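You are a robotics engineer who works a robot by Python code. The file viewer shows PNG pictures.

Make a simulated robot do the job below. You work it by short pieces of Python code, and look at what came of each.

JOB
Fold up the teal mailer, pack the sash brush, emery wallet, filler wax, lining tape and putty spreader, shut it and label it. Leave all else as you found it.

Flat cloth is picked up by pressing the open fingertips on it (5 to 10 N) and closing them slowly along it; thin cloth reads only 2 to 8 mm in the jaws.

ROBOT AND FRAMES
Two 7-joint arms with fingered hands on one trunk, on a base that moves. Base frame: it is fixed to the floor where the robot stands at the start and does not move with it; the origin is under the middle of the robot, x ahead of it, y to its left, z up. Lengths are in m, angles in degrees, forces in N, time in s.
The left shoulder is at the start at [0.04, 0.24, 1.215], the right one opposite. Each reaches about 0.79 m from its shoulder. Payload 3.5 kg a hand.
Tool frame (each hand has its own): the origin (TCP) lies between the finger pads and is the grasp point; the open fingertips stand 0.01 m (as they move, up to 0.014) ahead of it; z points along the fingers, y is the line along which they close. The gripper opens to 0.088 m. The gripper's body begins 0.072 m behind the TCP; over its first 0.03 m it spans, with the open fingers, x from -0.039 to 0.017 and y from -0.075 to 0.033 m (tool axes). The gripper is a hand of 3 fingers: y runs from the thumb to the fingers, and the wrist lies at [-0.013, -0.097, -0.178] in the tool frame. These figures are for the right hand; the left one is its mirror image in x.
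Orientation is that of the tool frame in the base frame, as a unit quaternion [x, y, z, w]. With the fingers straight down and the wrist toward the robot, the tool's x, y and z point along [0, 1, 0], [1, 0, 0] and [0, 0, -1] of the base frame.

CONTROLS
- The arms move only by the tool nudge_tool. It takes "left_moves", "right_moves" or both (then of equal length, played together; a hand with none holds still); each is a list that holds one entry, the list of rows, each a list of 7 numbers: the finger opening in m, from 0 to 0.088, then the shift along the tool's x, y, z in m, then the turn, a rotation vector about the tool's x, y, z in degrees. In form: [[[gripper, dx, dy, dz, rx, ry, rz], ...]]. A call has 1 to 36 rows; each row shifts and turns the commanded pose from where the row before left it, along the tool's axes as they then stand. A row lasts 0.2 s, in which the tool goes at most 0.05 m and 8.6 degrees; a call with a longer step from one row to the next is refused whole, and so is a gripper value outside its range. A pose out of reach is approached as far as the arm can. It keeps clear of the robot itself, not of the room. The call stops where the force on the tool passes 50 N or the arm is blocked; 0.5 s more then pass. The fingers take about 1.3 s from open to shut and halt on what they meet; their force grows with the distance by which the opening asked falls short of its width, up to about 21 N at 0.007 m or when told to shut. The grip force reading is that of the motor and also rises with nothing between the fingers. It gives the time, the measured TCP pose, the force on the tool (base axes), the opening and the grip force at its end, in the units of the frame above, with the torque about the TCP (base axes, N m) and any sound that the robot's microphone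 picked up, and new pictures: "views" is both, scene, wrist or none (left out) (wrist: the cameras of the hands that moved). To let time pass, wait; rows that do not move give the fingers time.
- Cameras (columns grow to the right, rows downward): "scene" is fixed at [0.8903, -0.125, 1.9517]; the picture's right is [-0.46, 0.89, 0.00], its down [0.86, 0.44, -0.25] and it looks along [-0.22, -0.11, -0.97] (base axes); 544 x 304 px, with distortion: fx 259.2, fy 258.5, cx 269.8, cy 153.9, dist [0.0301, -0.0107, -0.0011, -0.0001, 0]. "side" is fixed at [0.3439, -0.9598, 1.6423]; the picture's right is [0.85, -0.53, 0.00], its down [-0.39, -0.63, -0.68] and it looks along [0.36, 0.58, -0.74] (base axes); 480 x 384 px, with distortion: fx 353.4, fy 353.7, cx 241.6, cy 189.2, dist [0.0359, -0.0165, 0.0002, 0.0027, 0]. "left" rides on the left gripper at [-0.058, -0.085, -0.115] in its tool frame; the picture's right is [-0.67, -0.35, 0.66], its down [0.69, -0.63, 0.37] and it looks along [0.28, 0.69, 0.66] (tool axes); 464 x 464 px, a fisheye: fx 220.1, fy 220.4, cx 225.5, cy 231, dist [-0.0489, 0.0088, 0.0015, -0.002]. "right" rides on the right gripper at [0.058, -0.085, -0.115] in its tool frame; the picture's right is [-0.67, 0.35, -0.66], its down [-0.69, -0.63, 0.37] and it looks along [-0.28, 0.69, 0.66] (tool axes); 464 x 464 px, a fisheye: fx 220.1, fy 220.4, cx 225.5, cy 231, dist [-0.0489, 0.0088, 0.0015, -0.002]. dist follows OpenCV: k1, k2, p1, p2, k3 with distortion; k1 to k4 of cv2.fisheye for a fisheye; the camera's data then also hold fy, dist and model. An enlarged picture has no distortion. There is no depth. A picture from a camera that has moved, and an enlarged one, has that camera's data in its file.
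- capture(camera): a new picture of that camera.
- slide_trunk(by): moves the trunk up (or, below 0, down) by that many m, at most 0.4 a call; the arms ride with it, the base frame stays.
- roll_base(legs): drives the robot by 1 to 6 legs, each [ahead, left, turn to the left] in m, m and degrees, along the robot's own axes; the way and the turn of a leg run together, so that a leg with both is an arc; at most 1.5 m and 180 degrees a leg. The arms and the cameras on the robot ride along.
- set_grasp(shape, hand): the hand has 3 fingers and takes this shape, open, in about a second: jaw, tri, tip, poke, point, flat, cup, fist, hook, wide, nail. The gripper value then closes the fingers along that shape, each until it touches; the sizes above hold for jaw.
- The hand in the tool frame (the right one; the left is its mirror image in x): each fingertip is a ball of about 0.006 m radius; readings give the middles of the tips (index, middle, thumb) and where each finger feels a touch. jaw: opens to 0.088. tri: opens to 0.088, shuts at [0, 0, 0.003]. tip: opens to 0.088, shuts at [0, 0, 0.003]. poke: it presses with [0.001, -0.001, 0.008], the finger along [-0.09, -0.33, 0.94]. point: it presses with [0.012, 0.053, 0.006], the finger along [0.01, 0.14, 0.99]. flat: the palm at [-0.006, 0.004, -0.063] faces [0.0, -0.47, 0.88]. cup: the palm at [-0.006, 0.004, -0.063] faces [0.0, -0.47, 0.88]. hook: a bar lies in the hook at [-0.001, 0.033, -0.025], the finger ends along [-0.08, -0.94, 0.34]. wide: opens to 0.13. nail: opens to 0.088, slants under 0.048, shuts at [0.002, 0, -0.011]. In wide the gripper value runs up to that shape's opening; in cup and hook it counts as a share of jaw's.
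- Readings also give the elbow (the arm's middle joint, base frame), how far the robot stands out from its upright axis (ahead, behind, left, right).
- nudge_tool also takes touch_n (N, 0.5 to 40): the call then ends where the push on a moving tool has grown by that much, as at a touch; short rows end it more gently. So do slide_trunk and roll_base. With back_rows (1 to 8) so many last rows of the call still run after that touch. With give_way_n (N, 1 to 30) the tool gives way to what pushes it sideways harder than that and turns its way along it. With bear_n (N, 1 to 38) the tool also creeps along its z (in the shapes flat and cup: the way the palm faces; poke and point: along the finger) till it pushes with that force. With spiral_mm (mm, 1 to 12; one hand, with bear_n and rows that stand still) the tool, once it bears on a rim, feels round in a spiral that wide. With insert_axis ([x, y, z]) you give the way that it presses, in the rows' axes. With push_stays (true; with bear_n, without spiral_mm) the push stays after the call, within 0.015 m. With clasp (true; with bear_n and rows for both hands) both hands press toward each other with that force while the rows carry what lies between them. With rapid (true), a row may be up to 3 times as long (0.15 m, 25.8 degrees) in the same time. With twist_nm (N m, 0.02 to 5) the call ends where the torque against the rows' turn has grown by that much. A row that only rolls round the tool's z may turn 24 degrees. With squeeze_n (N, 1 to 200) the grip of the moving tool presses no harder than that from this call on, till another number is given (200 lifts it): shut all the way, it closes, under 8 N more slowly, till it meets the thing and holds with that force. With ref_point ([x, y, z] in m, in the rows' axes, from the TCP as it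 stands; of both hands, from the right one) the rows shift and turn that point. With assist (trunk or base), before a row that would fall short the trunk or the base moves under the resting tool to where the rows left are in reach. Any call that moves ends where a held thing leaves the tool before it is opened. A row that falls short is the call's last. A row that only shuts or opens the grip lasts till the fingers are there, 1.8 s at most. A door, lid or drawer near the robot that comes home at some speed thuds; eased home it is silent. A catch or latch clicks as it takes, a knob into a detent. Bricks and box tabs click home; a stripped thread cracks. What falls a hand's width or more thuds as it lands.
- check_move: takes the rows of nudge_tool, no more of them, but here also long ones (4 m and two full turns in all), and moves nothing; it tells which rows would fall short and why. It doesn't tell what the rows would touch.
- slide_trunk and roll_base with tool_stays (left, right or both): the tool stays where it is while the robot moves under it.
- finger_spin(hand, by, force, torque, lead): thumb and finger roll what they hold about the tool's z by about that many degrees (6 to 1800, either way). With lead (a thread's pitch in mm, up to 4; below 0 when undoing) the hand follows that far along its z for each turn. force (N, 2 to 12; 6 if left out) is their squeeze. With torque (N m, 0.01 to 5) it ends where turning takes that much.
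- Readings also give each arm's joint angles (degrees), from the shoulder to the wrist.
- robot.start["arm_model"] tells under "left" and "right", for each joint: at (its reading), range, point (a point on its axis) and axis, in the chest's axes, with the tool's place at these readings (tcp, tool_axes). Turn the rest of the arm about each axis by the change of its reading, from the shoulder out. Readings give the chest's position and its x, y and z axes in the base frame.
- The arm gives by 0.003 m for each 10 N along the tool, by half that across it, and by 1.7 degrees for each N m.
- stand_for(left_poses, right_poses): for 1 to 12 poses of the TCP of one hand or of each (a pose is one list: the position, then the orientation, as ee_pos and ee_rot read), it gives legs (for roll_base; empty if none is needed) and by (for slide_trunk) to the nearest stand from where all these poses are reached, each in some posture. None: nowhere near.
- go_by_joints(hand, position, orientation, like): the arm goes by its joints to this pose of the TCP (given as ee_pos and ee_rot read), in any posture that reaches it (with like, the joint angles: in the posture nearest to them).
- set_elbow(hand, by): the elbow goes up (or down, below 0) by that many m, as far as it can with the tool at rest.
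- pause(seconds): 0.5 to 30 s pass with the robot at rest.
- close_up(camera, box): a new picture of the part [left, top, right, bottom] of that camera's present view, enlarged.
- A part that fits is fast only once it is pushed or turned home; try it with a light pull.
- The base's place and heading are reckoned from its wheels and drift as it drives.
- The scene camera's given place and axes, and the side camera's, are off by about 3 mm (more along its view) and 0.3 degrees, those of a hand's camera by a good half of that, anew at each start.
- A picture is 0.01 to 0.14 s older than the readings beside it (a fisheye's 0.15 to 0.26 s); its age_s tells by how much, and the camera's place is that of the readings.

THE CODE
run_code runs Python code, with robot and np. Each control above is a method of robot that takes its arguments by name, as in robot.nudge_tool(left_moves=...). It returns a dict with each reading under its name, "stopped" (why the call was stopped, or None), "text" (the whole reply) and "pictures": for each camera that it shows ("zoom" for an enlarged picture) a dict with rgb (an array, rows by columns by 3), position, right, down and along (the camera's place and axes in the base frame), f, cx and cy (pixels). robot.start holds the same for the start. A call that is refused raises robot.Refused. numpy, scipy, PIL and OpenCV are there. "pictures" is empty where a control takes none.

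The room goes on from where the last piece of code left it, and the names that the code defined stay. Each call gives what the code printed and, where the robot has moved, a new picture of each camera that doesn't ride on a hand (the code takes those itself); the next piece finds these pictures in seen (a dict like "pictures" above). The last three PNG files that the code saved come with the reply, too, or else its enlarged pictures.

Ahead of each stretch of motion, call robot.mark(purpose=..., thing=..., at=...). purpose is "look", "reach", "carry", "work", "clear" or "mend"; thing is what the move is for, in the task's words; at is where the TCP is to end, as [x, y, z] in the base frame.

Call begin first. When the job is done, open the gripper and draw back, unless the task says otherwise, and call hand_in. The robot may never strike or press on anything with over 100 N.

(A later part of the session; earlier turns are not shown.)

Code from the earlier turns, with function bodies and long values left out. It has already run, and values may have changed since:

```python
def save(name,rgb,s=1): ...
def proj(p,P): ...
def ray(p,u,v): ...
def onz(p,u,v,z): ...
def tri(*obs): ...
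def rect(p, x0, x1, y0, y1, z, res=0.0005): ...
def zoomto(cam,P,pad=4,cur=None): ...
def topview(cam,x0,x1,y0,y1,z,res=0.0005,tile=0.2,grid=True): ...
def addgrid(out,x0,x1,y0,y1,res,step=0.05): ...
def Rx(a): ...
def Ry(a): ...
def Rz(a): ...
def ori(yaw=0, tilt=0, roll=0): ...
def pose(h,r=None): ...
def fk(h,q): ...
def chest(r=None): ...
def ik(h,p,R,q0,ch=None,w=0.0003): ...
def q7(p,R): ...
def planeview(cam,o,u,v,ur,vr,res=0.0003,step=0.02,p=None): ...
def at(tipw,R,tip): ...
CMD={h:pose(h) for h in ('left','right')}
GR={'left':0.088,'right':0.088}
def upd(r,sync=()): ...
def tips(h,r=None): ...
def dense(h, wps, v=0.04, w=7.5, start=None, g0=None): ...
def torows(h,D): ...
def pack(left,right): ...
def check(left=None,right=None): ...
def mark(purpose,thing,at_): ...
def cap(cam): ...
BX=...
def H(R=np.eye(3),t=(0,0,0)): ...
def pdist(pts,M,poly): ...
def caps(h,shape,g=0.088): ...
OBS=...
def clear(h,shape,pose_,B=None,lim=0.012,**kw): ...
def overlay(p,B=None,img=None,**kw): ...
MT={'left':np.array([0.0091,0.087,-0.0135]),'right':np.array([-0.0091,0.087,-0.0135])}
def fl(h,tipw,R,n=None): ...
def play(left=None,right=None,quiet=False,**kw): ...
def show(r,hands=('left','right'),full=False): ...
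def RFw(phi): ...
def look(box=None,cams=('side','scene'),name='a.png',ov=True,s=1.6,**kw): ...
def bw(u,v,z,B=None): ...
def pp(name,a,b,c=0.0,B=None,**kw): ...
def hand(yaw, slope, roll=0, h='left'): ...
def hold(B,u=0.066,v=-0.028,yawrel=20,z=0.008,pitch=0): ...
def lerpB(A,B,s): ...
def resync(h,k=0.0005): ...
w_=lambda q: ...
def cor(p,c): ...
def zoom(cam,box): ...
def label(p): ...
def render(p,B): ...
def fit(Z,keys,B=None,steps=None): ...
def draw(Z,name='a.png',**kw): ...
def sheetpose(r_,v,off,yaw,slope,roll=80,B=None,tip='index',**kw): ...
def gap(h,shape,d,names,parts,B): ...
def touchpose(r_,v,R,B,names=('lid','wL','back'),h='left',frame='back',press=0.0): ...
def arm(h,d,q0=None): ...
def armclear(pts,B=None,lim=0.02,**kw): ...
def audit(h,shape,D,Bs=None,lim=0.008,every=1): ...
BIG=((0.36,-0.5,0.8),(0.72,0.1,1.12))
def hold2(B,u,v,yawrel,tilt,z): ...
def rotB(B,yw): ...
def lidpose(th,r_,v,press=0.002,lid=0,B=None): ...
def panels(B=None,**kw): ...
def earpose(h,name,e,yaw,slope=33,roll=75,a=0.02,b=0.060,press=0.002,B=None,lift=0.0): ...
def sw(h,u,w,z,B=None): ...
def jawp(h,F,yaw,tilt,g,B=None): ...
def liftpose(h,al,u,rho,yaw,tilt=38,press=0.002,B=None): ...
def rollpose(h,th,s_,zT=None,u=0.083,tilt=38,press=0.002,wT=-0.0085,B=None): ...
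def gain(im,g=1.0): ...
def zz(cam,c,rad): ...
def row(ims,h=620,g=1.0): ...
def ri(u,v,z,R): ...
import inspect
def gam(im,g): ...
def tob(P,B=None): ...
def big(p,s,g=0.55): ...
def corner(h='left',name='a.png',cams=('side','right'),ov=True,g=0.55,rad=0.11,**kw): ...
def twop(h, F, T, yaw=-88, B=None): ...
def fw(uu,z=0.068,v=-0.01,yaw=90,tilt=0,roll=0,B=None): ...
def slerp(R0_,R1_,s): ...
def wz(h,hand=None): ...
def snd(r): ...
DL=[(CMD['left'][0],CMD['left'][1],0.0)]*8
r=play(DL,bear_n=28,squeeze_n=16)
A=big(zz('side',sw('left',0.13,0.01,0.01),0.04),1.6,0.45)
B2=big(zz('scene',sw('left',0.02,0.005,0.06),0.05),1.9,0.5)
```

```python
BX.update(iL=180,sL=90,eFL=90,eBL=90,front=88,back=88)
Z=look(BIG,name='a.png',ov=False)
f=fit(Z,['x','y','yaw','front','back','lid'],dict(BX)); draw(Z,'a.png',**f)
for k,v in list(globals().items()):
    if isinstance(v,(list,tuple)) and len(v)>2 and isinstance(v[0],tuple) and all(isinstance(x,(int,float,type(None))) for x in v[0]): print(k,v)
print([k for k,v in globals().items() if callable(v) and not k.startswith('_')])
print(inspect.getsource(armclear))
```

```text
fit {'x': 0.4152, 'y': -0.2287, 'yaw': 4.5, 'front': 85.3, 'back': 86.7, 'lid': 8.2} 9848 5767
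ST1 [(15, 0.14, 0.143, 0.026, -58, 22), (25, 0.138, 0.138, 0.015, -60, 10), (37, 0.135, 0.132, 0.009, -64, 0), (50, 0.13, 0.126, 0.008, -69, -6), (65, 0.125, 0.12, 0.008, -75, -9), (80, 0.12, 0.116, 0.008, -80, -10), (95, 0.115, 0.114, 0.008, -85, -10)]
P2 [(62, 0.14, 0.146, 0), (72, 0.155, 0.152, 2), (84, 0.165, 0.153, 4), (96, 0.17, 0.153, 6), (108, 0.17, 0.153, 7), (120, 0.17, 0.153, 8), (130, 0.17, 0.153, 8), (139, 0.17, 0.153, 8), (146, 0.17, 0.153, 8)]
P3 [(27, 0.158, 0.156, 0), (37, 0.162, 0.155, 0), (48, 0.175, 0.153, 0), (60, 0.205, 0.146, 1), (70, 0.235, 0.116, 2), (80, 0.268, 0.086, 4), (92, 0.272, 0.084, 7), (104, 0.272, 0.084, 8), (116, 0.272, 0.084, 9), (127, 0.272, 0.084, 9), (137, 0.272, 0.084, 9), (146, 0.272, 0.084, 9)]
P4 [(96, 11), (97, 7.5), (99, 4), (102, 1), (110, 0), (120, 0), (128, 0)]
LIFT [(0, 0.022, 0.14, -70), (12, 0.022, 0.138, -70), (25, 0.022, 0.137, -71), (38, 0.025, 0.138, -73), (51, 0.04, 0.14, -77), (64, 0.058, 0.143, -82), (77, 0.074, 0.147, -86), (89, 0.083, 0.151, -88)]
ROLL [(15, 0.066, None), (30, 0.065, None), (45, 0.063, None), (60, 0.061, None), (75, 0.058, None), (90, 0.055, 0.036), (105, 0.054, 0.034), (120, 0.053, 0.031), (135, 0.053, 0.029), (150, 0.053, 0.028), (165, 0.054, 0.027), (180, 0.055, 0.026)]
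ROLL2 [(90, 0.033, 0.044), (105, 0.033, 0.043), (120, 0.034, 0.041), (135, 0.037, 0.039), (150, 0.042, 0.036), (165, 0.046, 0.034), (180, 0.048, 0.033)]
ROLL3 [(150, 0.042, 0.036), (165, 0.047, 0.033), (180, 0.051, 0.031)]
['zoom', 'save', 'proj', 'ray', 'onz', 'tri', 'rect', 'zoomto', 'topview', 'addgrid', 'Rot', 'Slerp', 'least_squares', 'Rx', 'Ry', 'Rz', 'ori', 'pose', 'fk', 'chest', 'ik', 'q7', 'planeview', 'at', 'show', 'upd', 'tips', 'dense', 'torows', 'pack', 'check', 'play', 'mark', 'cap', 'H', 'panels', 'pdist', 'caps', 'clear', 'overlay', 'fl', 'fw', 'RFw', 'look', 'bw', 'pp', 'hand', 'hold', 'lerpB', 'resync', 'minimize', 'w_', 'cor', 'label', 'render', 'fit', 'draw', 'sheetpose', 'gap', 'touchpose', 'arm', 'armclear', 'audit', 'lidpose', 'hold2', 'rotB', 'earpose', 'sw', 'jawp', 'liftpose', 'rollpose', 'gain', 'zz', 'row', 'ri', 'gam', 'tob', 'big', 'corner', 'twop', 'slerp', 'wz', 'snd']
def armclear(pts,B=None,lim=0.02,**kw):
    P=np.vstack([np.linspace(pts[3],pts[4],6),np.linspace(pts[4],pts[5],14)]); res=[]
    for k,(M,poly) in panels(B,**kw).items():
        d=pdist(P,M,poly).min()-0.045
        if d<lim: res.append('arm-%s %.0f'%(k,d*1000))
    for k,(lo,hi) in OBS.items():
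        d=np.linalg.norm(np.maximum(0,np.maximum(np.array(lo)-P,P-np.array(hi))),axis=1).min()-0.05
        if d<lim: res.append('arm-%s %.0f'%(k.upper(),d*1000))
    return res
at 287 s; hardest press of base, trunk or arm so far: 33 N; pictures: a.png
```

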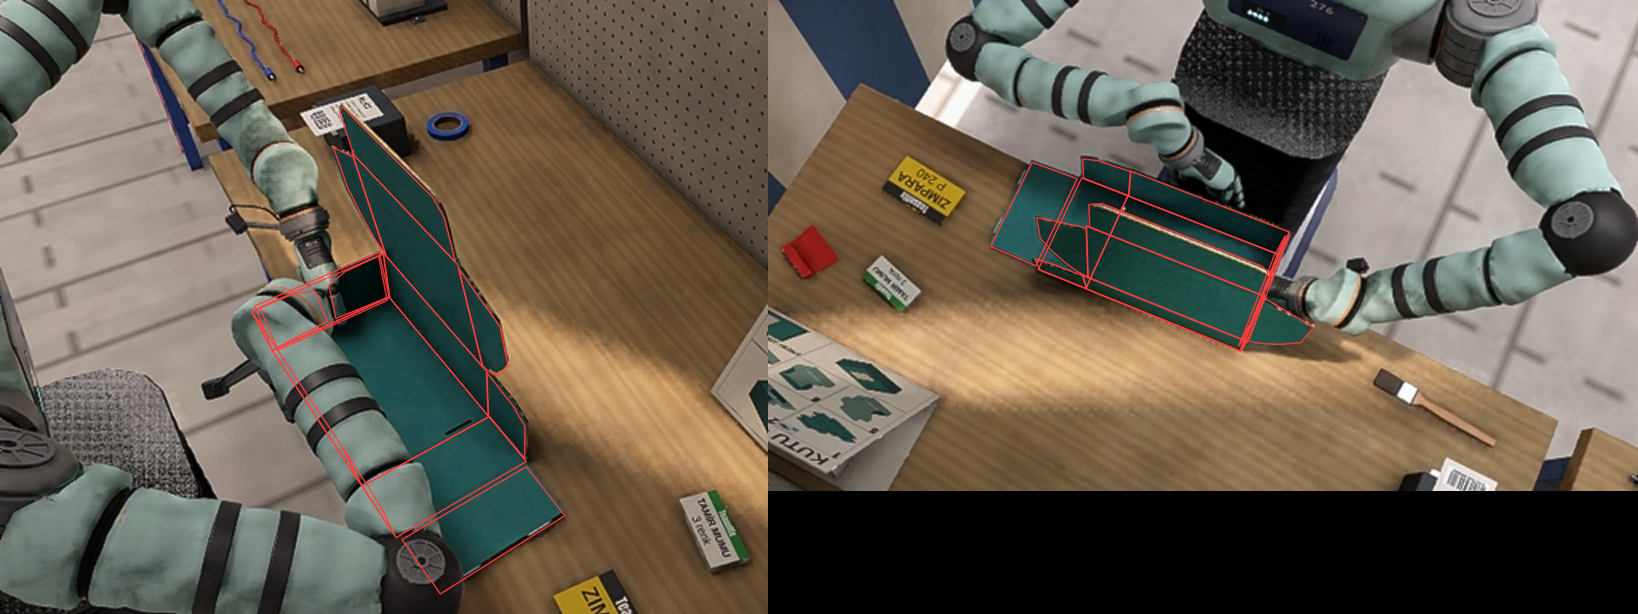

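```python
BX.update(x=0.4152,y=-0.2287,yaw=4.5,front=87,back=87.5,lid=8)
OBS.update(wallet=((0.533,-0.722,0.803),(0.613,-0.592,0.817)),wax=((0.70,-0.67,0.803),(0.77,-0.565,0.82)),spreader=((0.70,-0.815,0.803),(0.80,-0.715,0.82)),card=((0.85,-0.9,0.803),(1.07,-0.455,1.05)))
def cmdoff(h):
    rr=robot.check_move(**{h+'_moves':[[[float(GR[h]),0,0,0,0,0,0]]]})
    ln=[l for l in rr['text'].split('\n') if l.startswith(h+' fingertips')][0]; T=np.array(eval(ln.split(':')[1]))
    return (T-tips(h)).mean(0)
print('cmd-meas',cmdoff('left'),'mine',CMD['left'][0]-pose('left')[0]); print('cmd-meas',cmdoff('right'),'mine',CMD['right'][0]-pose('right')[0])
B1=dict(BX,x=0.402,y=-0.220,yaw=-1.0)
EB=[(0,110),(15,106),(30,101),(45,96),(60,92),(75,88),(90,84),(105,79),(120,74),(135,69),(148,65),(160,62)]
EF=[(0,70),(15,73),(30,77),(45,82),(60,86),(75,90),(90,95),(105,100),(120,104),(135,108),(148,111),(160,113)]
Wb=[earpose('right','eBR',e,-y,B=B1,a=0.022) for e,y in EB]
audit('right','flat',[w for w,B in Wb],[B for w,B in Wb])
Wf=[earpose('right','eFR',e,-y,B=dict(B1,eBR=88),a=0.022) for e,y in EF]
audit('right','flat',[w for w,B in Wf],[B for w,B in Wf])
```

```text
cmd-meas [ 0.0001  0.0004 -0.01  ] mine [-0.0005 -0.0002 -0.014 ]
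cmd-meas [ 0.0005  0.0003 -0.0004] mine [ 0.0011  0.0007 -0.0002]
0 ['index-eBR -2', 'middle-eBR 7'] [] [  53   44  -24   57  162 -146   36] 0.0 elb [ 0.37 -0.62  0.97]
1 ['index-eBR -3', 'middle-eBR 6'] [] [  47   46  -20   67  160 -140   39] 0.0 elb [ 0.35 -0.64  0.96]
2 ['index-eBR -3', 'middle-eBR 5'] [] [  39   47  -15   78  155 -133   41] 0.0 elb [ 0.32 -0.66  0.94]
3 ['index-eBR -3', 'middle-eBR 4'] [] [  32   47  -10   88  149 -126   44] 0.0 elb [ 0.29 -0.66  0.92]
4 ['index-eBR -2', 'middle-eBR 3'] [] [  27   45   -7   96  144 -121   47] 0.0 elb [ 0.26 -0.66  0.91]
5 ['index-eBR -2', 'middle-eBR 1'] [] [  23   43   -5  103  139 -116   50] 0.0 elb [ 0.25 -0.66  0.9 ]
6 ['index-eBR -2', 'middle-eBR -1'] [] [  20   40   -4  108  133 -112   54] 0.0 elb [ 0.23 -0.65  0.88]
7 ['index-eBR -3', 'middle-eBR -3'] [] [  18   37   -3  113  125 -107   58] 0.0 elb [ 0.22 -0.64  0.87]
8 ['index-eBR -1', 'middle-eBR -3'] [] [  17   33   -4  117  118 -104   62] 0.0 elb [ 0.22 -0.62  0.86]
9 ['index-eBR 1', 'middle-eBR -3'] [] [  16   30   -4  119  110 -101   65] 0.0 elb [ 0.21 -0.61  0.85]
10 ['index-eBR 2', 'middle-eBR -3'] [] [ 16  27  -5 120 104 -99  68] 0.0 elb [ 0.21 -0.59  0.84]
11 ['index-eBR 4', 'middle-eBR -3'] [] [ 17  25  -6 120 100 -98  70] 0.0 elb [ 0.22 -0.58  0.84]
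0 ['index-eFR 5', 'middle-eFR -2'] [] [-19  59   6 134 125 -74  36] 0.0 elb [ 0.06 -0.72  0.97]
1 ['index-eFR 4', 'middle-eFR -3'] [] [-13  61   4 130 128 -77  36] 0.0 elb [ 0.09 -0.73  0.97]
2 ['index-eFR 3', 'middle-eFR -3'] [] [ -6  62   0 126 132 -81  36] 0.0 elb [ 0.12 -0.73  0.97]
3 ['index-eFR 1', 'middle-eFR -3'] [] [  2  62  -6 121 135 -85  35] 0.0 elb [ 0.16 -0.73  0.96]
4 ['index-eFR 0', 'middle-eFR -3'] [] [  9  62 -10 118 137 -89  36] 0.0 elb [ 0.18 -0.72  0.96]
5 ['index-eFR -1', 'middle-eFR -3'] [] [ 15  60 -15 115 139 -92  36] 0.0 elb [ 0.21 -0.72  0.95]
6 ['index-eFR -3', 'middle-eFR -3'] [] [ 22  59 -19 112 141 -96  36] 0.0 elb [ 0.23 -0.71  0.95]
7 ['index-eFR -2', 'middle-eFR -1'] [] [  27   57  -23  109  143 -100   36] 0.0 elb [ 0.26 -0.7   0.95]
8 ['index-eFR -2', 'middle-eFR 0'] [] [  30   55  -26  108  144 -103   37] 0.0 elb [ 0.27 -0.69  0.95]
9 ['index-eFR -3', 'middle-eFR 1'] [] [  33   53  -29  107  145 -105   37] 0.0 elb [ 0.29 -0.68  0.94]
10 ['index-eFR -3', 'middle-eFR 2'] [] [  35   52  -31  107  145 -106   37] 0.0 elb [ 0.29 -0.67  0.94]
11 ['index-eFR -3', 'middle-eFR 3', 'thumb-eFR 7'] [] [  36   52  -32  108  145 -107   38] 0.0 elb [ 0.3  -0.67  0.94]
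at 287 s; hardest press of base, trunk or arm so far: 33 N; pictures: scene, side
```

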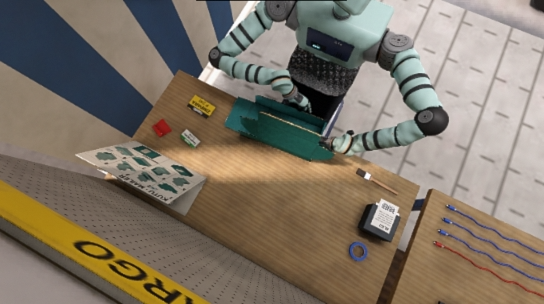

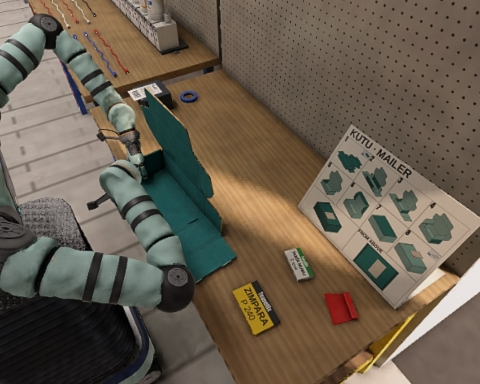

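```python
def sync2(h):
    CMD[h]=(pose(h)[0]+cmdoff(h),CMD[h][1])
sync2('left')
pm,Rm=pose('left'); q=tob(pm); RL=CMD['left'][1]
p1=bw(*q,B1)+np.array([0,0,0.0005]); R1=Rz(B1['yaw']-BX['yaw'])@RL
RH=ori(-80,8); ph=bw(0.10,0.02,0.0095,B1)
DL=dense('left',[(pm+np.array([0,0,0.0005]),RL,0.0,2),(p1,R1,0.0,3),(p1,R1,0.032,1),(p1+np.array([0,0,0.06]),R1,0.032,2),(p1+np.array([0,-0.008,0.098]),R1,0.032),
   (bw(0.095,0.075,0.108,B1),slerp(R1,RH,0.5),0.02),(bw(0.10,0.03,0.07,B1),RH,0.006),(ph+np.array([0,0,0.004]),RH,0.003,3)])
audit('left','jaw',DL,[BX]*2+[B1]*40,lim=0.006)
P0=Wf[0][0]; pre=(P0[0]+Rz(B1['yaw'])@np.array([-0.018,0,0.0]),P0[1],0.088); p,R=CMD['right']
DR=dense('right',[(np.array([0.365,-0.28,0.885]),slerp(R,pre[1],0.1),0.088),(np.array([0.345,-0.39,0.885]),slerp(R,pre[1],0.5),0.088),pre])
print(pre[0]); audit('right','tip',DR,[B1]*40); check(DL,DR)
```

```text
0 ['palm-eFL -1', 'palm-eBL -1', 'palm-sL -14', 'palm-iL -13', 'index-floor -5', 'index-eFL -1', 'index-eBL 6', 'index-sL -1', 'index-iL -7', 'index-TABLE -3', 'middle-floor -5', 'middle-eBL 0', 'middle-sL 0', 'middle-iL -6', 'middle-TABLE -4', 'thumb-floor -1', 'thumb-eFL 2', 'thumb-eBL 2', 'thumb-sL -2', 'thumb-iL 4', 'thumb-TABLE -3'] [] [ 108   61 -129  113  -21   17   85] 0.0 elb [0.4  0.18 1.2 ]
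1 ['palm-eFL 3', 'palm-eBL 3', 'palm-sL -10', 'palm-iL -12', 'index-floor 1', 'index-eFL -2', 'index-eBL 6', 'index-sL -1', 'index-iL -7', 'index-TABLE 2', 'middle-floor -0', 'middle-eBL -1', 'middle-sL 1', 'middle-iL -5', 'middle-TABLE 1', 'thumb-floor 2', 'thumb-eFL 1', 'thumb-eBL 1', 'thumb-sL -2', 'thumb-iL 4', 'thumb-TABLE 2'] [] [ 109   61 -129  114  -21   17   85] 0.0 elb [0.4  0.18 1.2 ]
2 ['palm-eFL 4', 'palm-eBL 3', 'palm-sL -9', 'palm-iL -11', 'index-floor 1', 'index-eFL -1', 'index-eBL 5', 'index-sL 0', 'index-iL -6', 'index-TABLE 2', 'middle-floor -0', 'middle-eBL -1', 'middle-sL 1', 'middle-iL -5', 'middle-TABLE 1', 'thumb-floor 2', 'thumb-eFL 1', 'thumb-eBL 1', 'thumb-sL -3', 'thumb-iL 3', 'thumb-TABLE 2'] [] [ 109   61 -129  113  -22   19   83] 0.0 elb [0.4  0.18 1.2 ]
3 ['palm-eFL 4', 'palm-eBL 3', 'palm-sL -9', 'palm-iL -12', 'index-floor 1', 'index-eFL -2', 'index-eBL 5', 'index-sL -0', 'index-iL -6', 'index-TABLE 2', 'middle-floor -0', 'middle-eBL -1', 'middle-sL 1', 'middle-iL -5', 'middle-TABLE 1', 'thumb-floor 2', 'thumb-eFL 1', 'thumb-eBL 1', 'thumb-sL -3', 'thumb-iL 3', 'thumb-TABLE 2'] [] [ 109   61 -128  112  -23   21   82] 0.0 elb [0.4  0.18 1.2 ]
4 ['palm-eFL 3', 'palm-eBL 3', 'palm-sL -10', 'palm-iL -12', 'index-floor 1', 'index-eFL -2', 'index-eBL 6', 'index-sL -1', 'index-iL -7', 'index-TABLE 2', 'middle-floor -0', 'middle-eBL -1', 'middle-sL 1', 'middle-iL -5', 'middle-TABLE 1', 'thumb-floor 2', 'thumb-eFL 1', 'thumb-eBL 1', 'thumb-sL -2', 'thumb-iL 4', 'thumb-TABLE 2'] [] [ 109   61 -128  112  -23   23   80] 0.0 elb [0.4  0.18 1.2 ]
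5 ['palm-eFL 3', 'palm-eBL 3', 'palm-sL -10', 'palm-iL -12', 'index-floor 1', 'index-iL 5', 'index-TABLE 3', 'middle-floor 0', 'middle-TABLE 2', 'thumb-TABLE 2'] [] [ 109   61 -128  112  -23   23   80] 0.0 elb [0.4  0.18 1.2 ]
6 [] [] [ 114   63 -130  114  -24   25   82] 0.0 elb [0.4  0.18 1.22]
7 [] [] [ 120   65 -131  116  -24   28   84] 0.0 elb [0.38 0.18 1.24]
8 [] [] [ 126   66 -132  117  -24   32   87] 0.0 elb [0.37 0.18 1.27]
9 [] [] [ 126   63 -130  118  -21   25   92] 0.0 elb [0.38 0.17 1.27]
10 [] [] [ 125   60 -128  118  -18   19   98] 0.0 elb [0.39 0.15 1.27]
11 [] [] [ 122   56 -127  118  -15   11  102] 0.0 elb [0.41 0.14 1.25]
12 [] [] [ 118   52 -125  117  -11    2  105] 0.0 elb [0.42 0.12 1.23]
13 [] [] [ 115   51 -124  116  -12    0  105] 0.0 elb [0.43 0.12 1.22]
14 [] [] [ 111   49 -123  114  -12   -1  104] 0.0 elb [0.43 0.12 1.2 ]
15 ['middle-floor 5', 'thumb-floor 4', 'thumb-TABLE 6'] [] [ 108   47 -122  113  -13   -2  104] 0.0 elb [0.44 0.11 1.19]
[ 0.2937 -0.4358  0.8502]
0 ['middle-front 0'] [] [ 60  52 -56 138  93 -75  31] 0.0 elb [ 0.38 -0.64  1.01]
1 [] [] [ 57  58 -53 142  95 -72  31] 0.0 elb [ 0.36 -0.67  1.02]
2 [] [] [ 39  53 -35 142 103 -86  32] 0.0 elb [ 0.31 -0.67  0.96]
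3 ['middle-front 8'] [] [  27   45  -20  142  110 -101   36] 0.0 elb [ 0.26 -0.66  0.91]
4 ['middle-front 7'] [] [ 21  48 -14 142 114 -99  36] 0.0 elb [ 0.24 -0.68  0.91]
5 ['middle-front 6'] [] [ 15  51  -8 141 118 -97  35] 0.0 elb [ 0.21 -0.69  0.92]
6 ['middle-front 6', 'middle-eFR 7'] [] [  9  53  -2 140 122 -96  35] 0.0 elb [ 0.18 -0.7   0.92]
7 ['middle-eFR 7'] [] [  3  52   1 140 122 -94  36] 0.0 elb [ 0.15 -0.7   0.92]
8 ['middle-eFR 5'] [] [ -2  52   3 139 123 -93  37] 0.0 elb [ 0.13 -0.7   0.92]
9 [] [] [ -7  51   6 139 123 -91  38] 0.0 elb [ 0.1  -0.7   0.92]
10 [] [] [-12  50   8 138 124 -90  40] 0.0 elb [ 0.08 -0.7   0.93]
11 [] [] [-17  49  10 137 124 -89  41] 0.0 elb [ 0.06 -0.7   0.93]
12 [] [] [-22  48  12 136 125 -87  42] 0.0 elb [ 0.03 -0.69  0.94]
check(16 rows): every row is in reach
left fingertips at the last pose, as now bent (base frame): [[0.499, -0.21, 0.817], [0.513, -0.207, 0.817], [0.5, -0.193, 0.815]]
right fingertips at the last pose, as now bent (base frame): [[0.333, -0.412, 0.835], [0.311, -0.469, 0.865], [0.25, -0.459, 0.863]]
at 287 s; hardest press of base, trunk or arm so far: 33 N; pictures: scene, side
```

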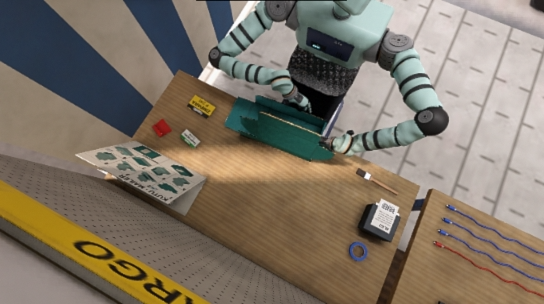

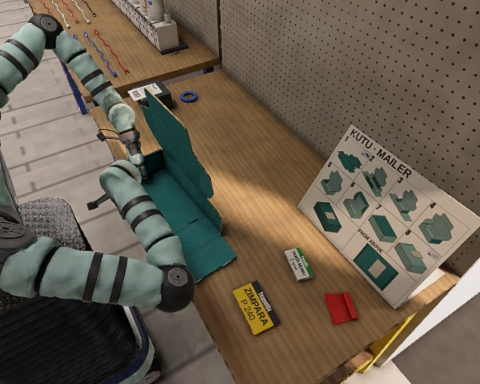

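```python
RH=ori(-86,22); ph=bw(0.10,0.02,0.0095,B1)
DL=dense('left',[(pm+np.array([0,0,0.0005]),RL,0.0,2),(p1,R1,0.0,3),(p1,R1,0.032,1),(p1+np.array([0,0,0.06]),R1,0.032,2),(p1+np.array([0,-0.008,0.098]),slerp(R1,RH,0.3),0.032),
   (bw(0.095,0.075,0.108,B1),slerp(R1,RH,0.7),0.02),(bw(0.10,0.03,0.07,B1),RH,0.006),(ph+np.array([0,0,0.005]),RH,0.003,3)])
audit('left','jaw',DL[6:],[B1]*40,lim=0.006,every=2)
mark('reach','mailer: floor (left hand holds) and right front ear',pre[0])
r=play(DL,DR)
Z=look(BIG,name='a.png',ov=False)
f=fit(Z,['x','y','yaw','front','back','lid'],dict(B1)); draw(Z,'a.png',**f)
```

```text
0 [] [] [ 114   63 -130  114  -23   25   82] 0.0 elb [0.4  0.18 1.22]
2 [] [] [ 121   70 -128  118  -21   30   83] 0.0 elb [0.36 0.2  1.25]
4 [] [] [ 111   68 -117  118  -13   22   83] 0.0 elb [0.38 0.2  1.22]
6 [] [] [  96   62 -106  115   -9   13   80] 0.0 elb [0.4  0.19 1.16]
8 ['flange-sL 5', 'flange-iL 4'] [] [  90   58 -104  111  -10   12   78] 0.0 elb [0.41 0.18 1.12]
9 ['flange-eBL -3', 'flange-sL -12', 'flange-iL -14', 'wrist-eBL 2', 'wrist-sL -8', 'wrist-iL -6', 'cam-eFL -3', 'cam-sL -8', 'cam-iL -3', 'thumb-floor 4', 'thumb-TABLE 5'] [] [  87   56 -103  109  -10   11   76] 0.0 elb [0.41 0.18 1.11]
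t 291.7 stopped: None
  left [ 0.5019 -0.2035  0.8176] err [-0.0004 -0.0018 -0.0014] 0.5 F [-1.1, -1.1, 1.2] T [0.21, -0.04, 0.04] gap 0.0043 gf 0.1 q [  88   56 -103  110   -9   10   75]
  right [ 0.2927 -0.4374  0.8493] err [-0.001  -0.0016 -0.0009] 0.0 F [0.5, -0.1, 0.5] T [-0.01, 0.0, 0.01] gap 0.0826 gf 0.0 q [-18 102 -19 138 157 -28 -18]
  + hardest press of base, trunk or arm so far : 33 N
fit {'x': 0.4118, 'y': -0.2235, 'yaw': 1.8, 'front': 85.7, 'back': 87.6, 'lid': 7.7} 15532 4400
at 292 s; hardest press of base, trunk or arm so far: 33 N; pictures: scene, side, a.png
```

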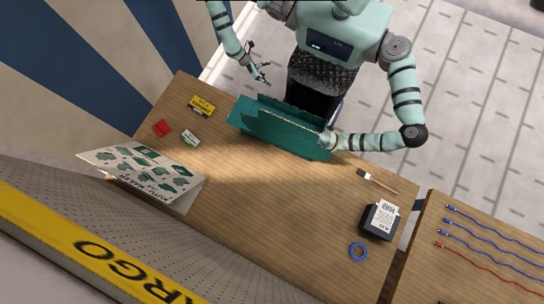

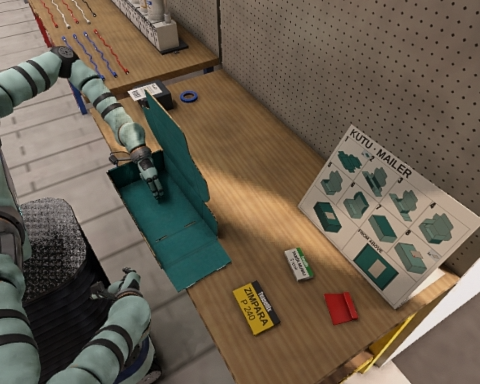

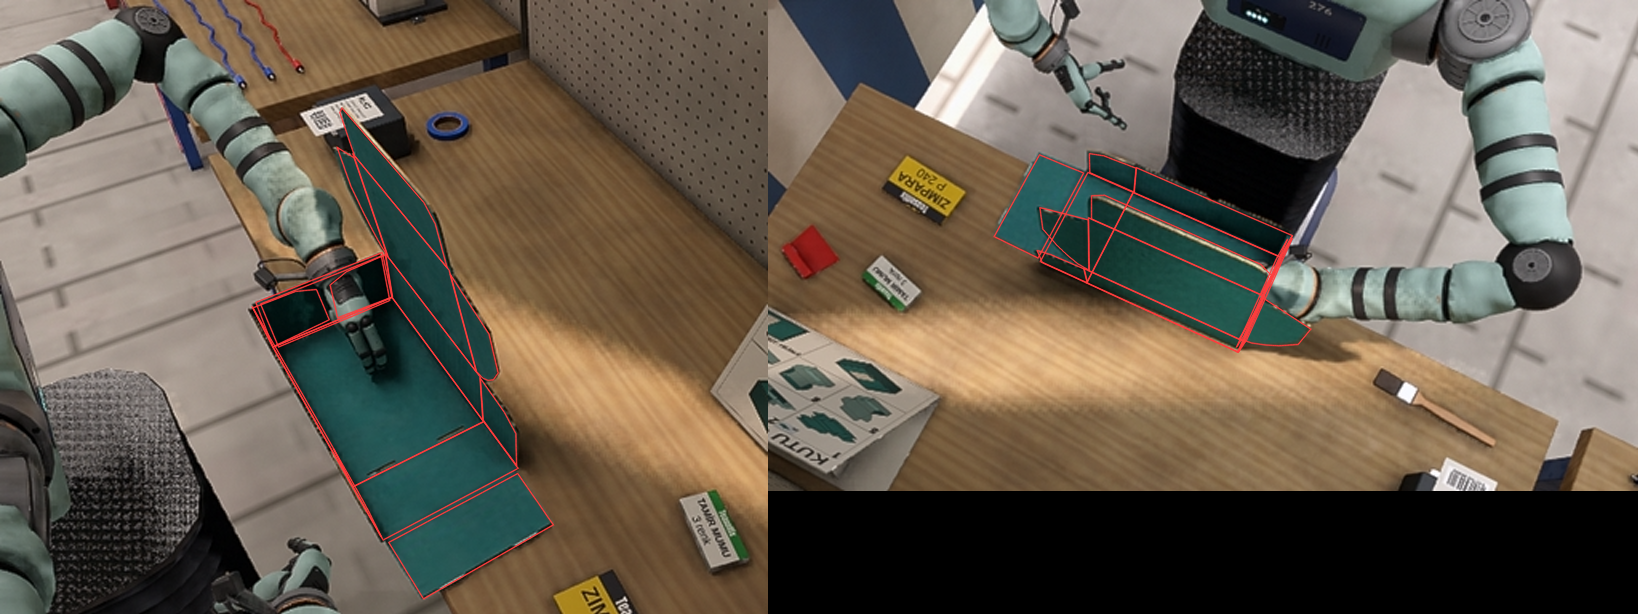

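```python
BX.update(x=0.4118,y=-0.2235,yaw=1.8,front=87,back=87.5,lid=8)
RH=ori(-86,9); ph=bw(0.10,0.005,0.0105)
DL=dense('left',[(ph+np.array([0,0,0.003]),RH,0.003,2),(ph,RH,0.003,1)])
audit('left','jaw',DL,lim=0.008)
mark('reach','mailer: floor (left hand holds)',ph)
r=play(DL,quiet=True)
r=play([(ph,RH,0.003)]*4,bear_n=14,push_stays=True)
r=upd(robot.set_grasp(shape='flat',hand='right')); show(r)
Wf=[earpose('right','eFR',e,-y,B=BX,a=0.022) for e,y in EF]
DR=dense('right',[Wf[0][0]+(2,)]+[w+(2,) for w,B in Wf[1:]]); print(len(DR))
audit('right','flat',[w for w,B in Wf],[B for w,B in Wf],every=3); check(None,DR)
```

```text
0 ['flange-iL 4', 'wrist-sL 5', 'wrist-iL 4', 'cam-eFL 6', 'cam-sL -0', 'cam-iL 0', 'index-floor 8', 'middle-floor 7', 'thumb-floor 4', 'thumb-TABLE 6'] [] [  98   52 -112  109   -6    8   81] 0.0 elb [0.43 0.14 1.14]
1 ['index-floor 6', 'index-TABLE 8', 'middle-floor 5', 'middle-TABLE 7', 'thumb-floor 4', 'thumb-TABLE 6'] ['arm-lid 15', 'arm-wL 14'] [ 107   45 -120  107   -3    6   86] 0.0 elb [0.45 0.11 1.18]
2 ['index-floor 3', 'index-TABLE 5', 'middle-floor 2', 'middle-TABLE 4', 'thumb-floor 1', 'thumb-TABLE 3'] ['arm-lid 15', 'arm-wL 15'] [ 106   45 -120  107   -3    6   86] 0.0 elb [0.45 0.1  1.17]
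t 294.1 stopped: None
  left [ 0.5112 -0.2149  0.8136] err [-0.0004  0.0005 -0.0014] 0.2 F [-1.0, 4.9, 13.1] T [0.14, 0.09, -0.03] gap 0.0045 gf 0.1 q [ 107   45 -120  107   -3    6   86]
  + left_mean force : [-0.14, 3.83, 12.14]
  + left_still pressing with : 14
  + left_touch : [None, None, [-0.0031, -0.0106, 0.0105]]
  + right_mean force : [0.09, 0.18, -0.05]
  + hardest press of base, trunk or arm so far : 33 N
t 295.0 stopped: None
  left [ 0.5109 -0.2152  0.8141] err [-0.0008  0.0014  0.0072] 0.2 F [-1.5, 3.2, 15.3] T [0.16, 0.09, -0.03] gap 0.0027 gf 0.1 q [ 107   45 -120  107   -3    6   86]
  right [ 0.2915 -0.436   0.8512] err [-0.0022 -0.0002  0.001 ] 0.2 F [-0.1, -0.6, -0.4] T [0.02, 0.0, 0.0] gap 0.0 gf 0.0 q [-18 102 -19 138 157 -28 -18]
  + left_still pressing with : 14
  + left_touch : [None, None, [-0.003, -0.011, 0.0101]]
  + hardest press of base, trunk or arm so far : 33 N
24
0 ['index-eFR 5', 'middle-eFR -2'] [] [  0  96 -27 130 151 -40  -2] 0.0 elb [ 0.17 -0.77  1.12]
3 ['index-eFR 1', 'middle-eFR -3'] [] [ 23  84 -37 117 149 -64  12] 0.0 elb [ 0.22 -0.76  1.06]
6 ['index-eFR -3', 'middle-eFR -3'] [] [ 39  72 -45 107 150 -81  19] 0.0 elb [ 0.28 -0.73  1.02]
9 ['index-eFR -3', 'middle-eFR 1'] [] [ 49  63 -51 102 152 -92  21] 0.0 elb [ 0.33 -0.69  1.01]
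11 ['index-eFR -3', 'middle-eFR 3', 'thumb-eFR 7'] [] [ 51  60 -53 103 151 -94  22] 0.0 elb [ 0.34 -0.68  1.  ]
check(24 rows): every row is in reach
right fingertips at the last pose, as now bent (base frame): [[0.435, -0.302, 0.846], [0.438, -0.304, 0.827], [0.429, -0.325, 0.891]]
at 295 s; hardest press of base, trunk or arm so far: 33 N; pictures: scene, side
```

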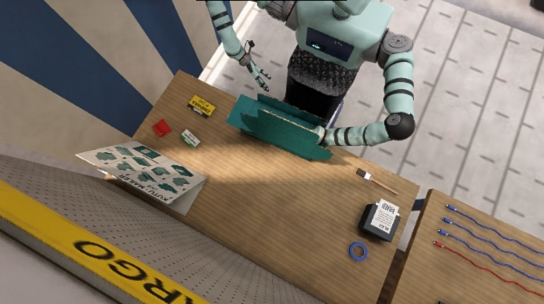

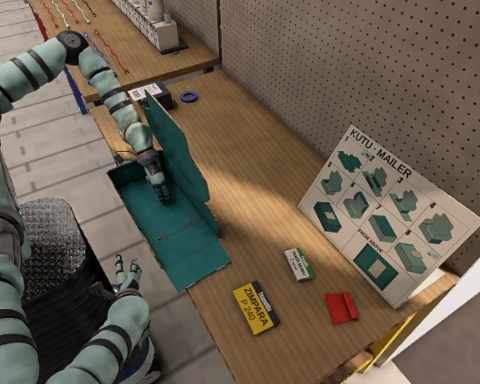

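```python
mark('work','mailer: right front ear',Wf[-1][0][0])
r=play(None,DR); show(r,('left',))
RB=((0.38,-0.55,0.8),(0.64,-0.18,0.95))
Z=look(RB,name='a.png',eFR=160)
```

```text
t 301.0 stopped: None
  right [ 0.406  -0.3762  0.8526] err [-0.0003  0.      0.0005] 0.4 F [-0.9, -0.7, 1.2] T [0.0, 0.0, -0.05] gap 0.0807 gf 0.0 q [ 50  60 -52 103 151 -94  22]
  + left_still pressing with : 14
  + left_touch : [None, None, [-0.003, -0.0112, 0.0099]]
  + right_touch : [[0.0112, 0.081, -0.0157], None, None]
  + hardest press of base, trunk or arm so far : 33 N
t 301.0 stopped: None
  left [ 0.5126 -0.2159  0.8138] err [0.0009 0.0007 0.0069] 0.2 F [-0.2, 0.1, 13.4] T [0.09, 0.07, -0.02] gap 0.0032 gf 0.1 q [ 106   45 -120  107   -3    6   86]
  + left_still pressing with : 14
  + left_touch : [None, None, [-0.003, -0.0112, 0.0099]]
  + right_touch : [[0.0112, 0.081, -0.0157], None, None]
  + hardest press of base, trunk or arm so far : 33 N
at 301 s; hardest press of base, trunk or arm so far: 33 N; pictures: scene, side, a.png
```

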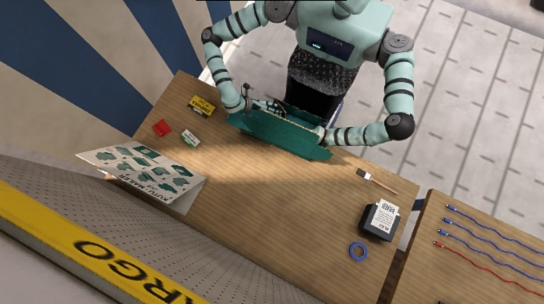

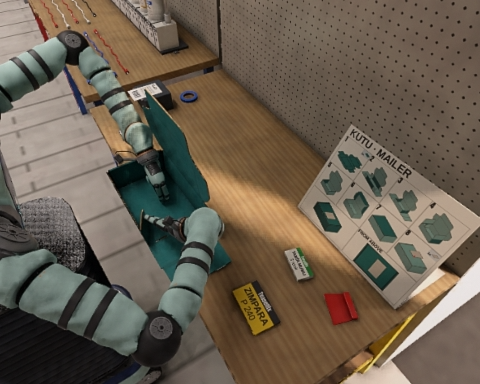

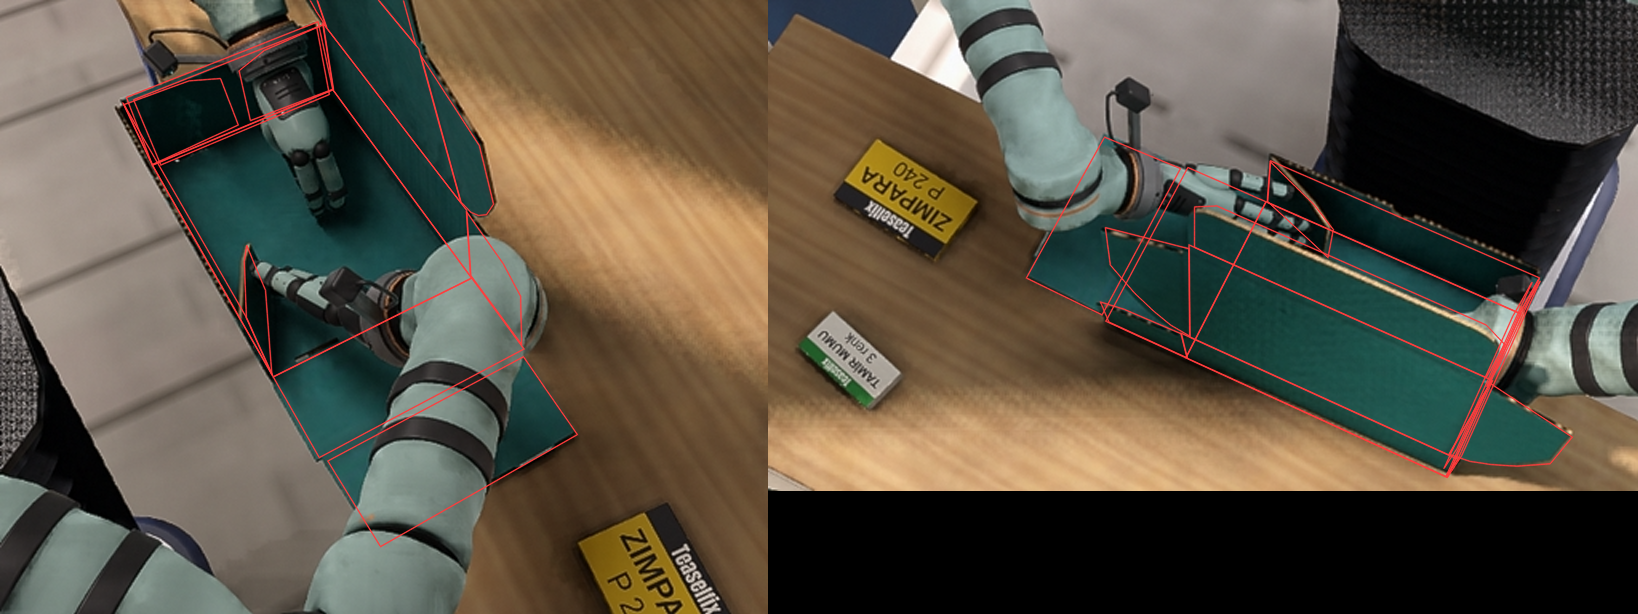

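```python
BX.update(eFR=88)
def tipat(u,v,z,yaw,slope=33,roll=75,B=None):
    B=B or BX; R=hand(yaw+B['yaw'],slope,roll,'right'); return (bw(u,v,z,B)-R@MT['right'],R,0.088)
Wb=[earpose('right','eBR',e,-y,B=BX,a=0.022) for e,y in EB]
print([tob(w[0]+w[1]@MT['right']).round(3) for w in (Wf[-1][0],Wf[8][0],Wf[6][0],Wb[0][0])])
go=dense('right',[tipat(0.055,-0.105,0.022,108),tipat(0.075,-0.15,0.024,103),tipat(0.12,-0.21,0.026,103),tipat(0.16,-0.238,0.026,106),tipat(0.193,-0.228,0.025,110),tipat(0.198,-0.195,0.023,110)],v=0.03)
DR=go+dense('right',[Wb[0][0]]+[w+(2,) for w,B in Wb[1:]],start=go[-1][:2]); print(len(go),len(DR))
audit('right','flat',go); audit('right','flat',[w for w,B in Wb],[B for w,B in Wb],every=3); check(None,DR)
```

```text
[array([ 0.03 , -0.077,  0.023]), array([ 0.055, -0.107,  0.024]), array([ 0.059, -0.135,  0.025]), array([ 0.189, -0.19 ,  0.021])]
13 36
0 ['index-eFR -6', 'middle-eFR -6', 'thumb-eFR 7'] [] [ 49  61 -51 101 152 -94  21] 0.0 elb [ 0.33 -0.69  1.01]
1 ['index-eFR -7', 'middle-eFR -7', 'thumb-eFR 3'] [] [ 48  62 -50  99 153 -94  20] 0.0 elb [ 0.33 -0.69  1.01]
2 ['index-eFR -7', 'middle-eFR -7'] [] [ 47  65 -49  98 155 -95  18] 0.0 elb [ 0.32 -0.7   1.02]
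3 [] [] [ 46  67 -48  96 157 -96  17] 0.0 elb [ 0.31 -0.71  1.02]
4 [] [] [  47   67  -48   90  160 -101   16] 0.0 elb [ 0.32 -0.71  1.03]
5 [] [] [  47   65  -45   84  162 -108   17] 0.0 elb [ 0.32 -0.7   1.02]
6 [] [] [  44   58  -32   77  162 -123   26] 0.0 elb [ 0.32 -0.69  0.99]
7 [] [] [  45   51  -23   68  162 -138   34] 0.001 elb [ 0.34 -0.66  0.97]
8 [] [] [  50   50  -23   60  162 -144   33] 0.002 elb [ 0.36 -0.65  0.98]
9 [] [] [  55   46  -24   51  162 -149   33] 0.002 elb [ 0.38 -0.63  0.99]
10 [] [] [  61   41  -24   39  162 -156   33] 0.002 elb [ 0.4 -0.6  1. ]
11 ['index-eBR 5'] [] [  62   39  -23   39  162 -157   34] 0.002 elb [ 0.41 -0.59  1.  ]
12 ['index-eBR 7'] [] [  63   37  -23   38  162 -158   36] 0.001 elb [ 0.41 -0.58  1.  ]
0 ['index-eBR -2', 'middle-eBR 7'] [] [  60   39  -24   44  162 -154   36] 0.001 elb [ 0.4  -0.59  0.99]
3 ['index-eBR -3', 'middle-eBR 4'] [] [  37   43  -10   80  151 -134   46] 0.0 elb [ 0.31 -0.64  0.93]
6 ['index-eBR -2', 'middle-eBR -1'] [] [  24   37   -3  102  135 -119   55] 0.0 elb [ 0.26 -0.63  0.88]
9 ['index-eBR 1', 'middle-eBR -3'] [] [  20   26   -3  114  113 -109   65] 0.0 elb [ 0.23 -0.59  0.85]
11 ['index-eBR 4', 'middle-eBR -3'] [] [  20   21   -3  115  102 -105   69] 0.0 elb [ 0.23 -0.56  0.84]
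check(36 rows): right hand would fall short: row 8, 9, 10, 11 (row 8: joint 5 at its end (1 is at the shoulder); short by 0.007 m and 1.0 degrees; another posture of the arm reaches the last pose; with assist the robot looks for a place from which the rows are in reach)
right fingertips at the last pose, as now bent (base frame): [[0.558, -0.291, 0.848], [0.564, -0.296, 0.828], [0.539, -0.304, 0.887]]
at 301 s; hardest press of base, trunk or arm so far: 33 N; pictures: scene, side
```

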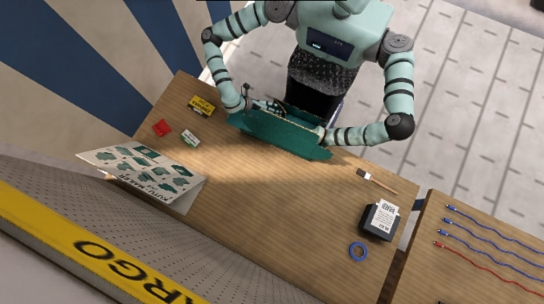

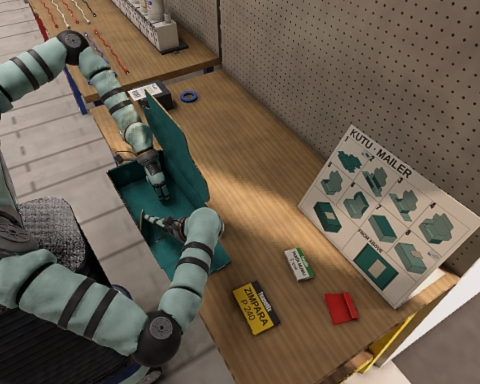

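```python
EB=[(0,100,66),(15,98,68),(30,95,70),(45,92,72),(60,89,74),(75,86,75),(90,83,75),(105,79,75),(120,74,75),(135,69,75),(148,65,75),(160,62,75)]
Wb=[earpose('right','eBR',e,-y,roll=ro,B=BX,a=0.022) for e,y,ro in EB]
print([tob(w[0]+w[1]@MT['right']).round(3) for w,B in Wb[:3]])
go=dense('right',[tipat(0.055,-0.105,0.022,108),tipat(0.072,-0.15,0.024,103),tipat(0.12,-0.21,0.026,98,roll=72),tipat(0.16,-0.238,0.026,97,roll=68),tipat(0.197,-0.228,0.025,100,roll=66),tipat(0.202,-0.195,0.023,100,roll=66)],v=0.03)
DR=go+dense('right',[Wb[0][0]]+[w+(2,) for w,B in Wb[1:]],start=go[-1][:2]); print(len(go),len(DR))
audit('right','flat',go[3:]); audit('right','flat',[w for w,B in Wb],[B for w,B in Wb],every=3); check(None,DR)
```

```text
[array([ 0.191, -0.19 ,  0.021]), array([ 0.174, -0.192,  0.021]), array([ 0.157, -0.189,  0.022])]
13 36
0 [] [] [ 45  67 -48  96 157 -95  17] 0.0 elb [ 0.31 -0.71  1.02]
1 [] [] [ 46  68 -47  92 159 -98  15] 0.0 elb [ 0.31 -0.71  1.03]
2 [] [] [  47   68  -47   87  161 -101   13] 0.0 elb [ 0.31 -0.71  1.03]
3 [] [] [  46   67  -44   82  162 -105   13] 0.0 elb [ 0.31 -0.71  1.02]
4 [] [] [  47   63  -40   74  162 -113   14] 0.0 elb [ 0.32 -0.7   1.01]
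5 [] [] [  49   59  -37   66  162 -120   14] 0.0 elb [ 0.34 -0.68  1.01]
6 [] [] [  54   54  -37   58  162 -127   15] 0.0 elb [ 0.36 -0.66  1.  ]
7 [] [] [  59   49  -37   48  162 -133   14] 0.0 elb [ 0.38 -0.63  1.  ]
8 ['index-eBR 6'] [] [  59   48  -37   50  160 -130   14] 0.0 elb [ 0.39 -0.63  1.  ]
9 [] [] [  59   47  -37   51  158 -128   15] 0.0 elb [ 0.39 -0.63  1.  ]
0 ['index-eBR -3'] [] [  59   52  -46   57  161 -119    9] 0.0 elb [ 0.38 -0.64  1.01]
3 ['index-eBR -2', 'middle-eBR 5'] [] [ 45  63 -41  85 155 -97  17] 0.0 elb [ 0.31 -0.7   1.01]
6 ['index-eBR -3', 'middle-eBR -1'] [] [ 37  67 -39 104 143 -75  26] 0.0 elb [ 0.28 -0.72  1.01]
9 ['index-eBR 1', 'middle-eBR -3'] [] [ 36  65 -41 115 120 -53  43] 0.0 elb [ 0.28 -0.71  0.99]
11 ['index-eBR 4', 'middle-eBR -3'] [] [ 38  62 -44 116 107 -47  55] 0.0 elb [ 0.29 -0.7   0.98]
check(36 rows): every row is in reach
right fingertips at the last pose, as now bent (base frame): [[0.558, -0.291, 0.847], [0.564, -0.295, 0.827], [0.539, -0.304, 0.886]]
at 301 s; hardest press of base, trunk or arm so far: 33 N; pictures: scene, side
```

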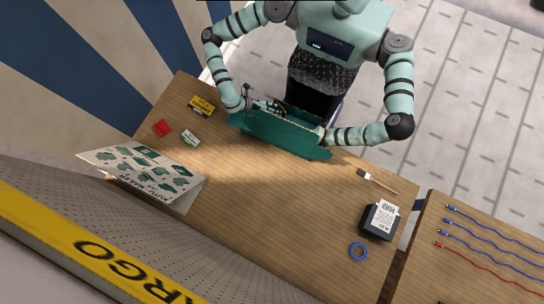

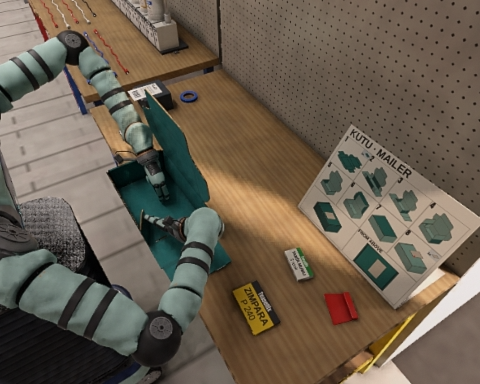

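```python
mark('reach','mailer: right back ear',go[-1][0])
r=play(None,go); show(r,('left',))
Z=look(RB,name='a.png',ov=False)
f=fit(Z,['x','y','yaw','eFR','back'],dict(BX)); draw(Z,'a.png',**f)
```

```text
t 304.1 stopped: None
  right [ 0.5686 -0.4835  0.8416] err [-0.0007 -0.0006 -0.0018] 0.4 F [-0.2, -0.1, -0.8] T [-0.02, 0.03, 0.02] gap 0.0 gf 0.1 q [  59   49  -40   53  160 -126   14]
  + left_still pressing with : 14
  + left_touch : [None, None, [-0.0033, -0.011, 0.01]]
  + hardest press of base, trunk or arm so far : 33 N
t 304.1 stopped: None
  left [ 0.5125 -0.2158  0.8139] err [0.0008 0.0008 0.007 ] 0.1 F [-0.4, 2.0, 13.4] T [0.11, 0.07, 0.0] gap 0.0026 gf 0.1 q [ 107   45 -120  107   -3    6   86]
  + left_still pressing with : 14
  + left_touch : [None, None, [-0.0033, -0.011, 0.01]]
  + hardest press of base, trunk or arm so far : 33 N
fit {'x': 0.4093, 'y': -0.2253, 'yaw': 2.2, 'eFR': 86.5, 'back': 86.7} 11081 9517
at 304 s; hardest press of base, trunk or arm so far: 33 N; pictures: scene, side, a.png
```

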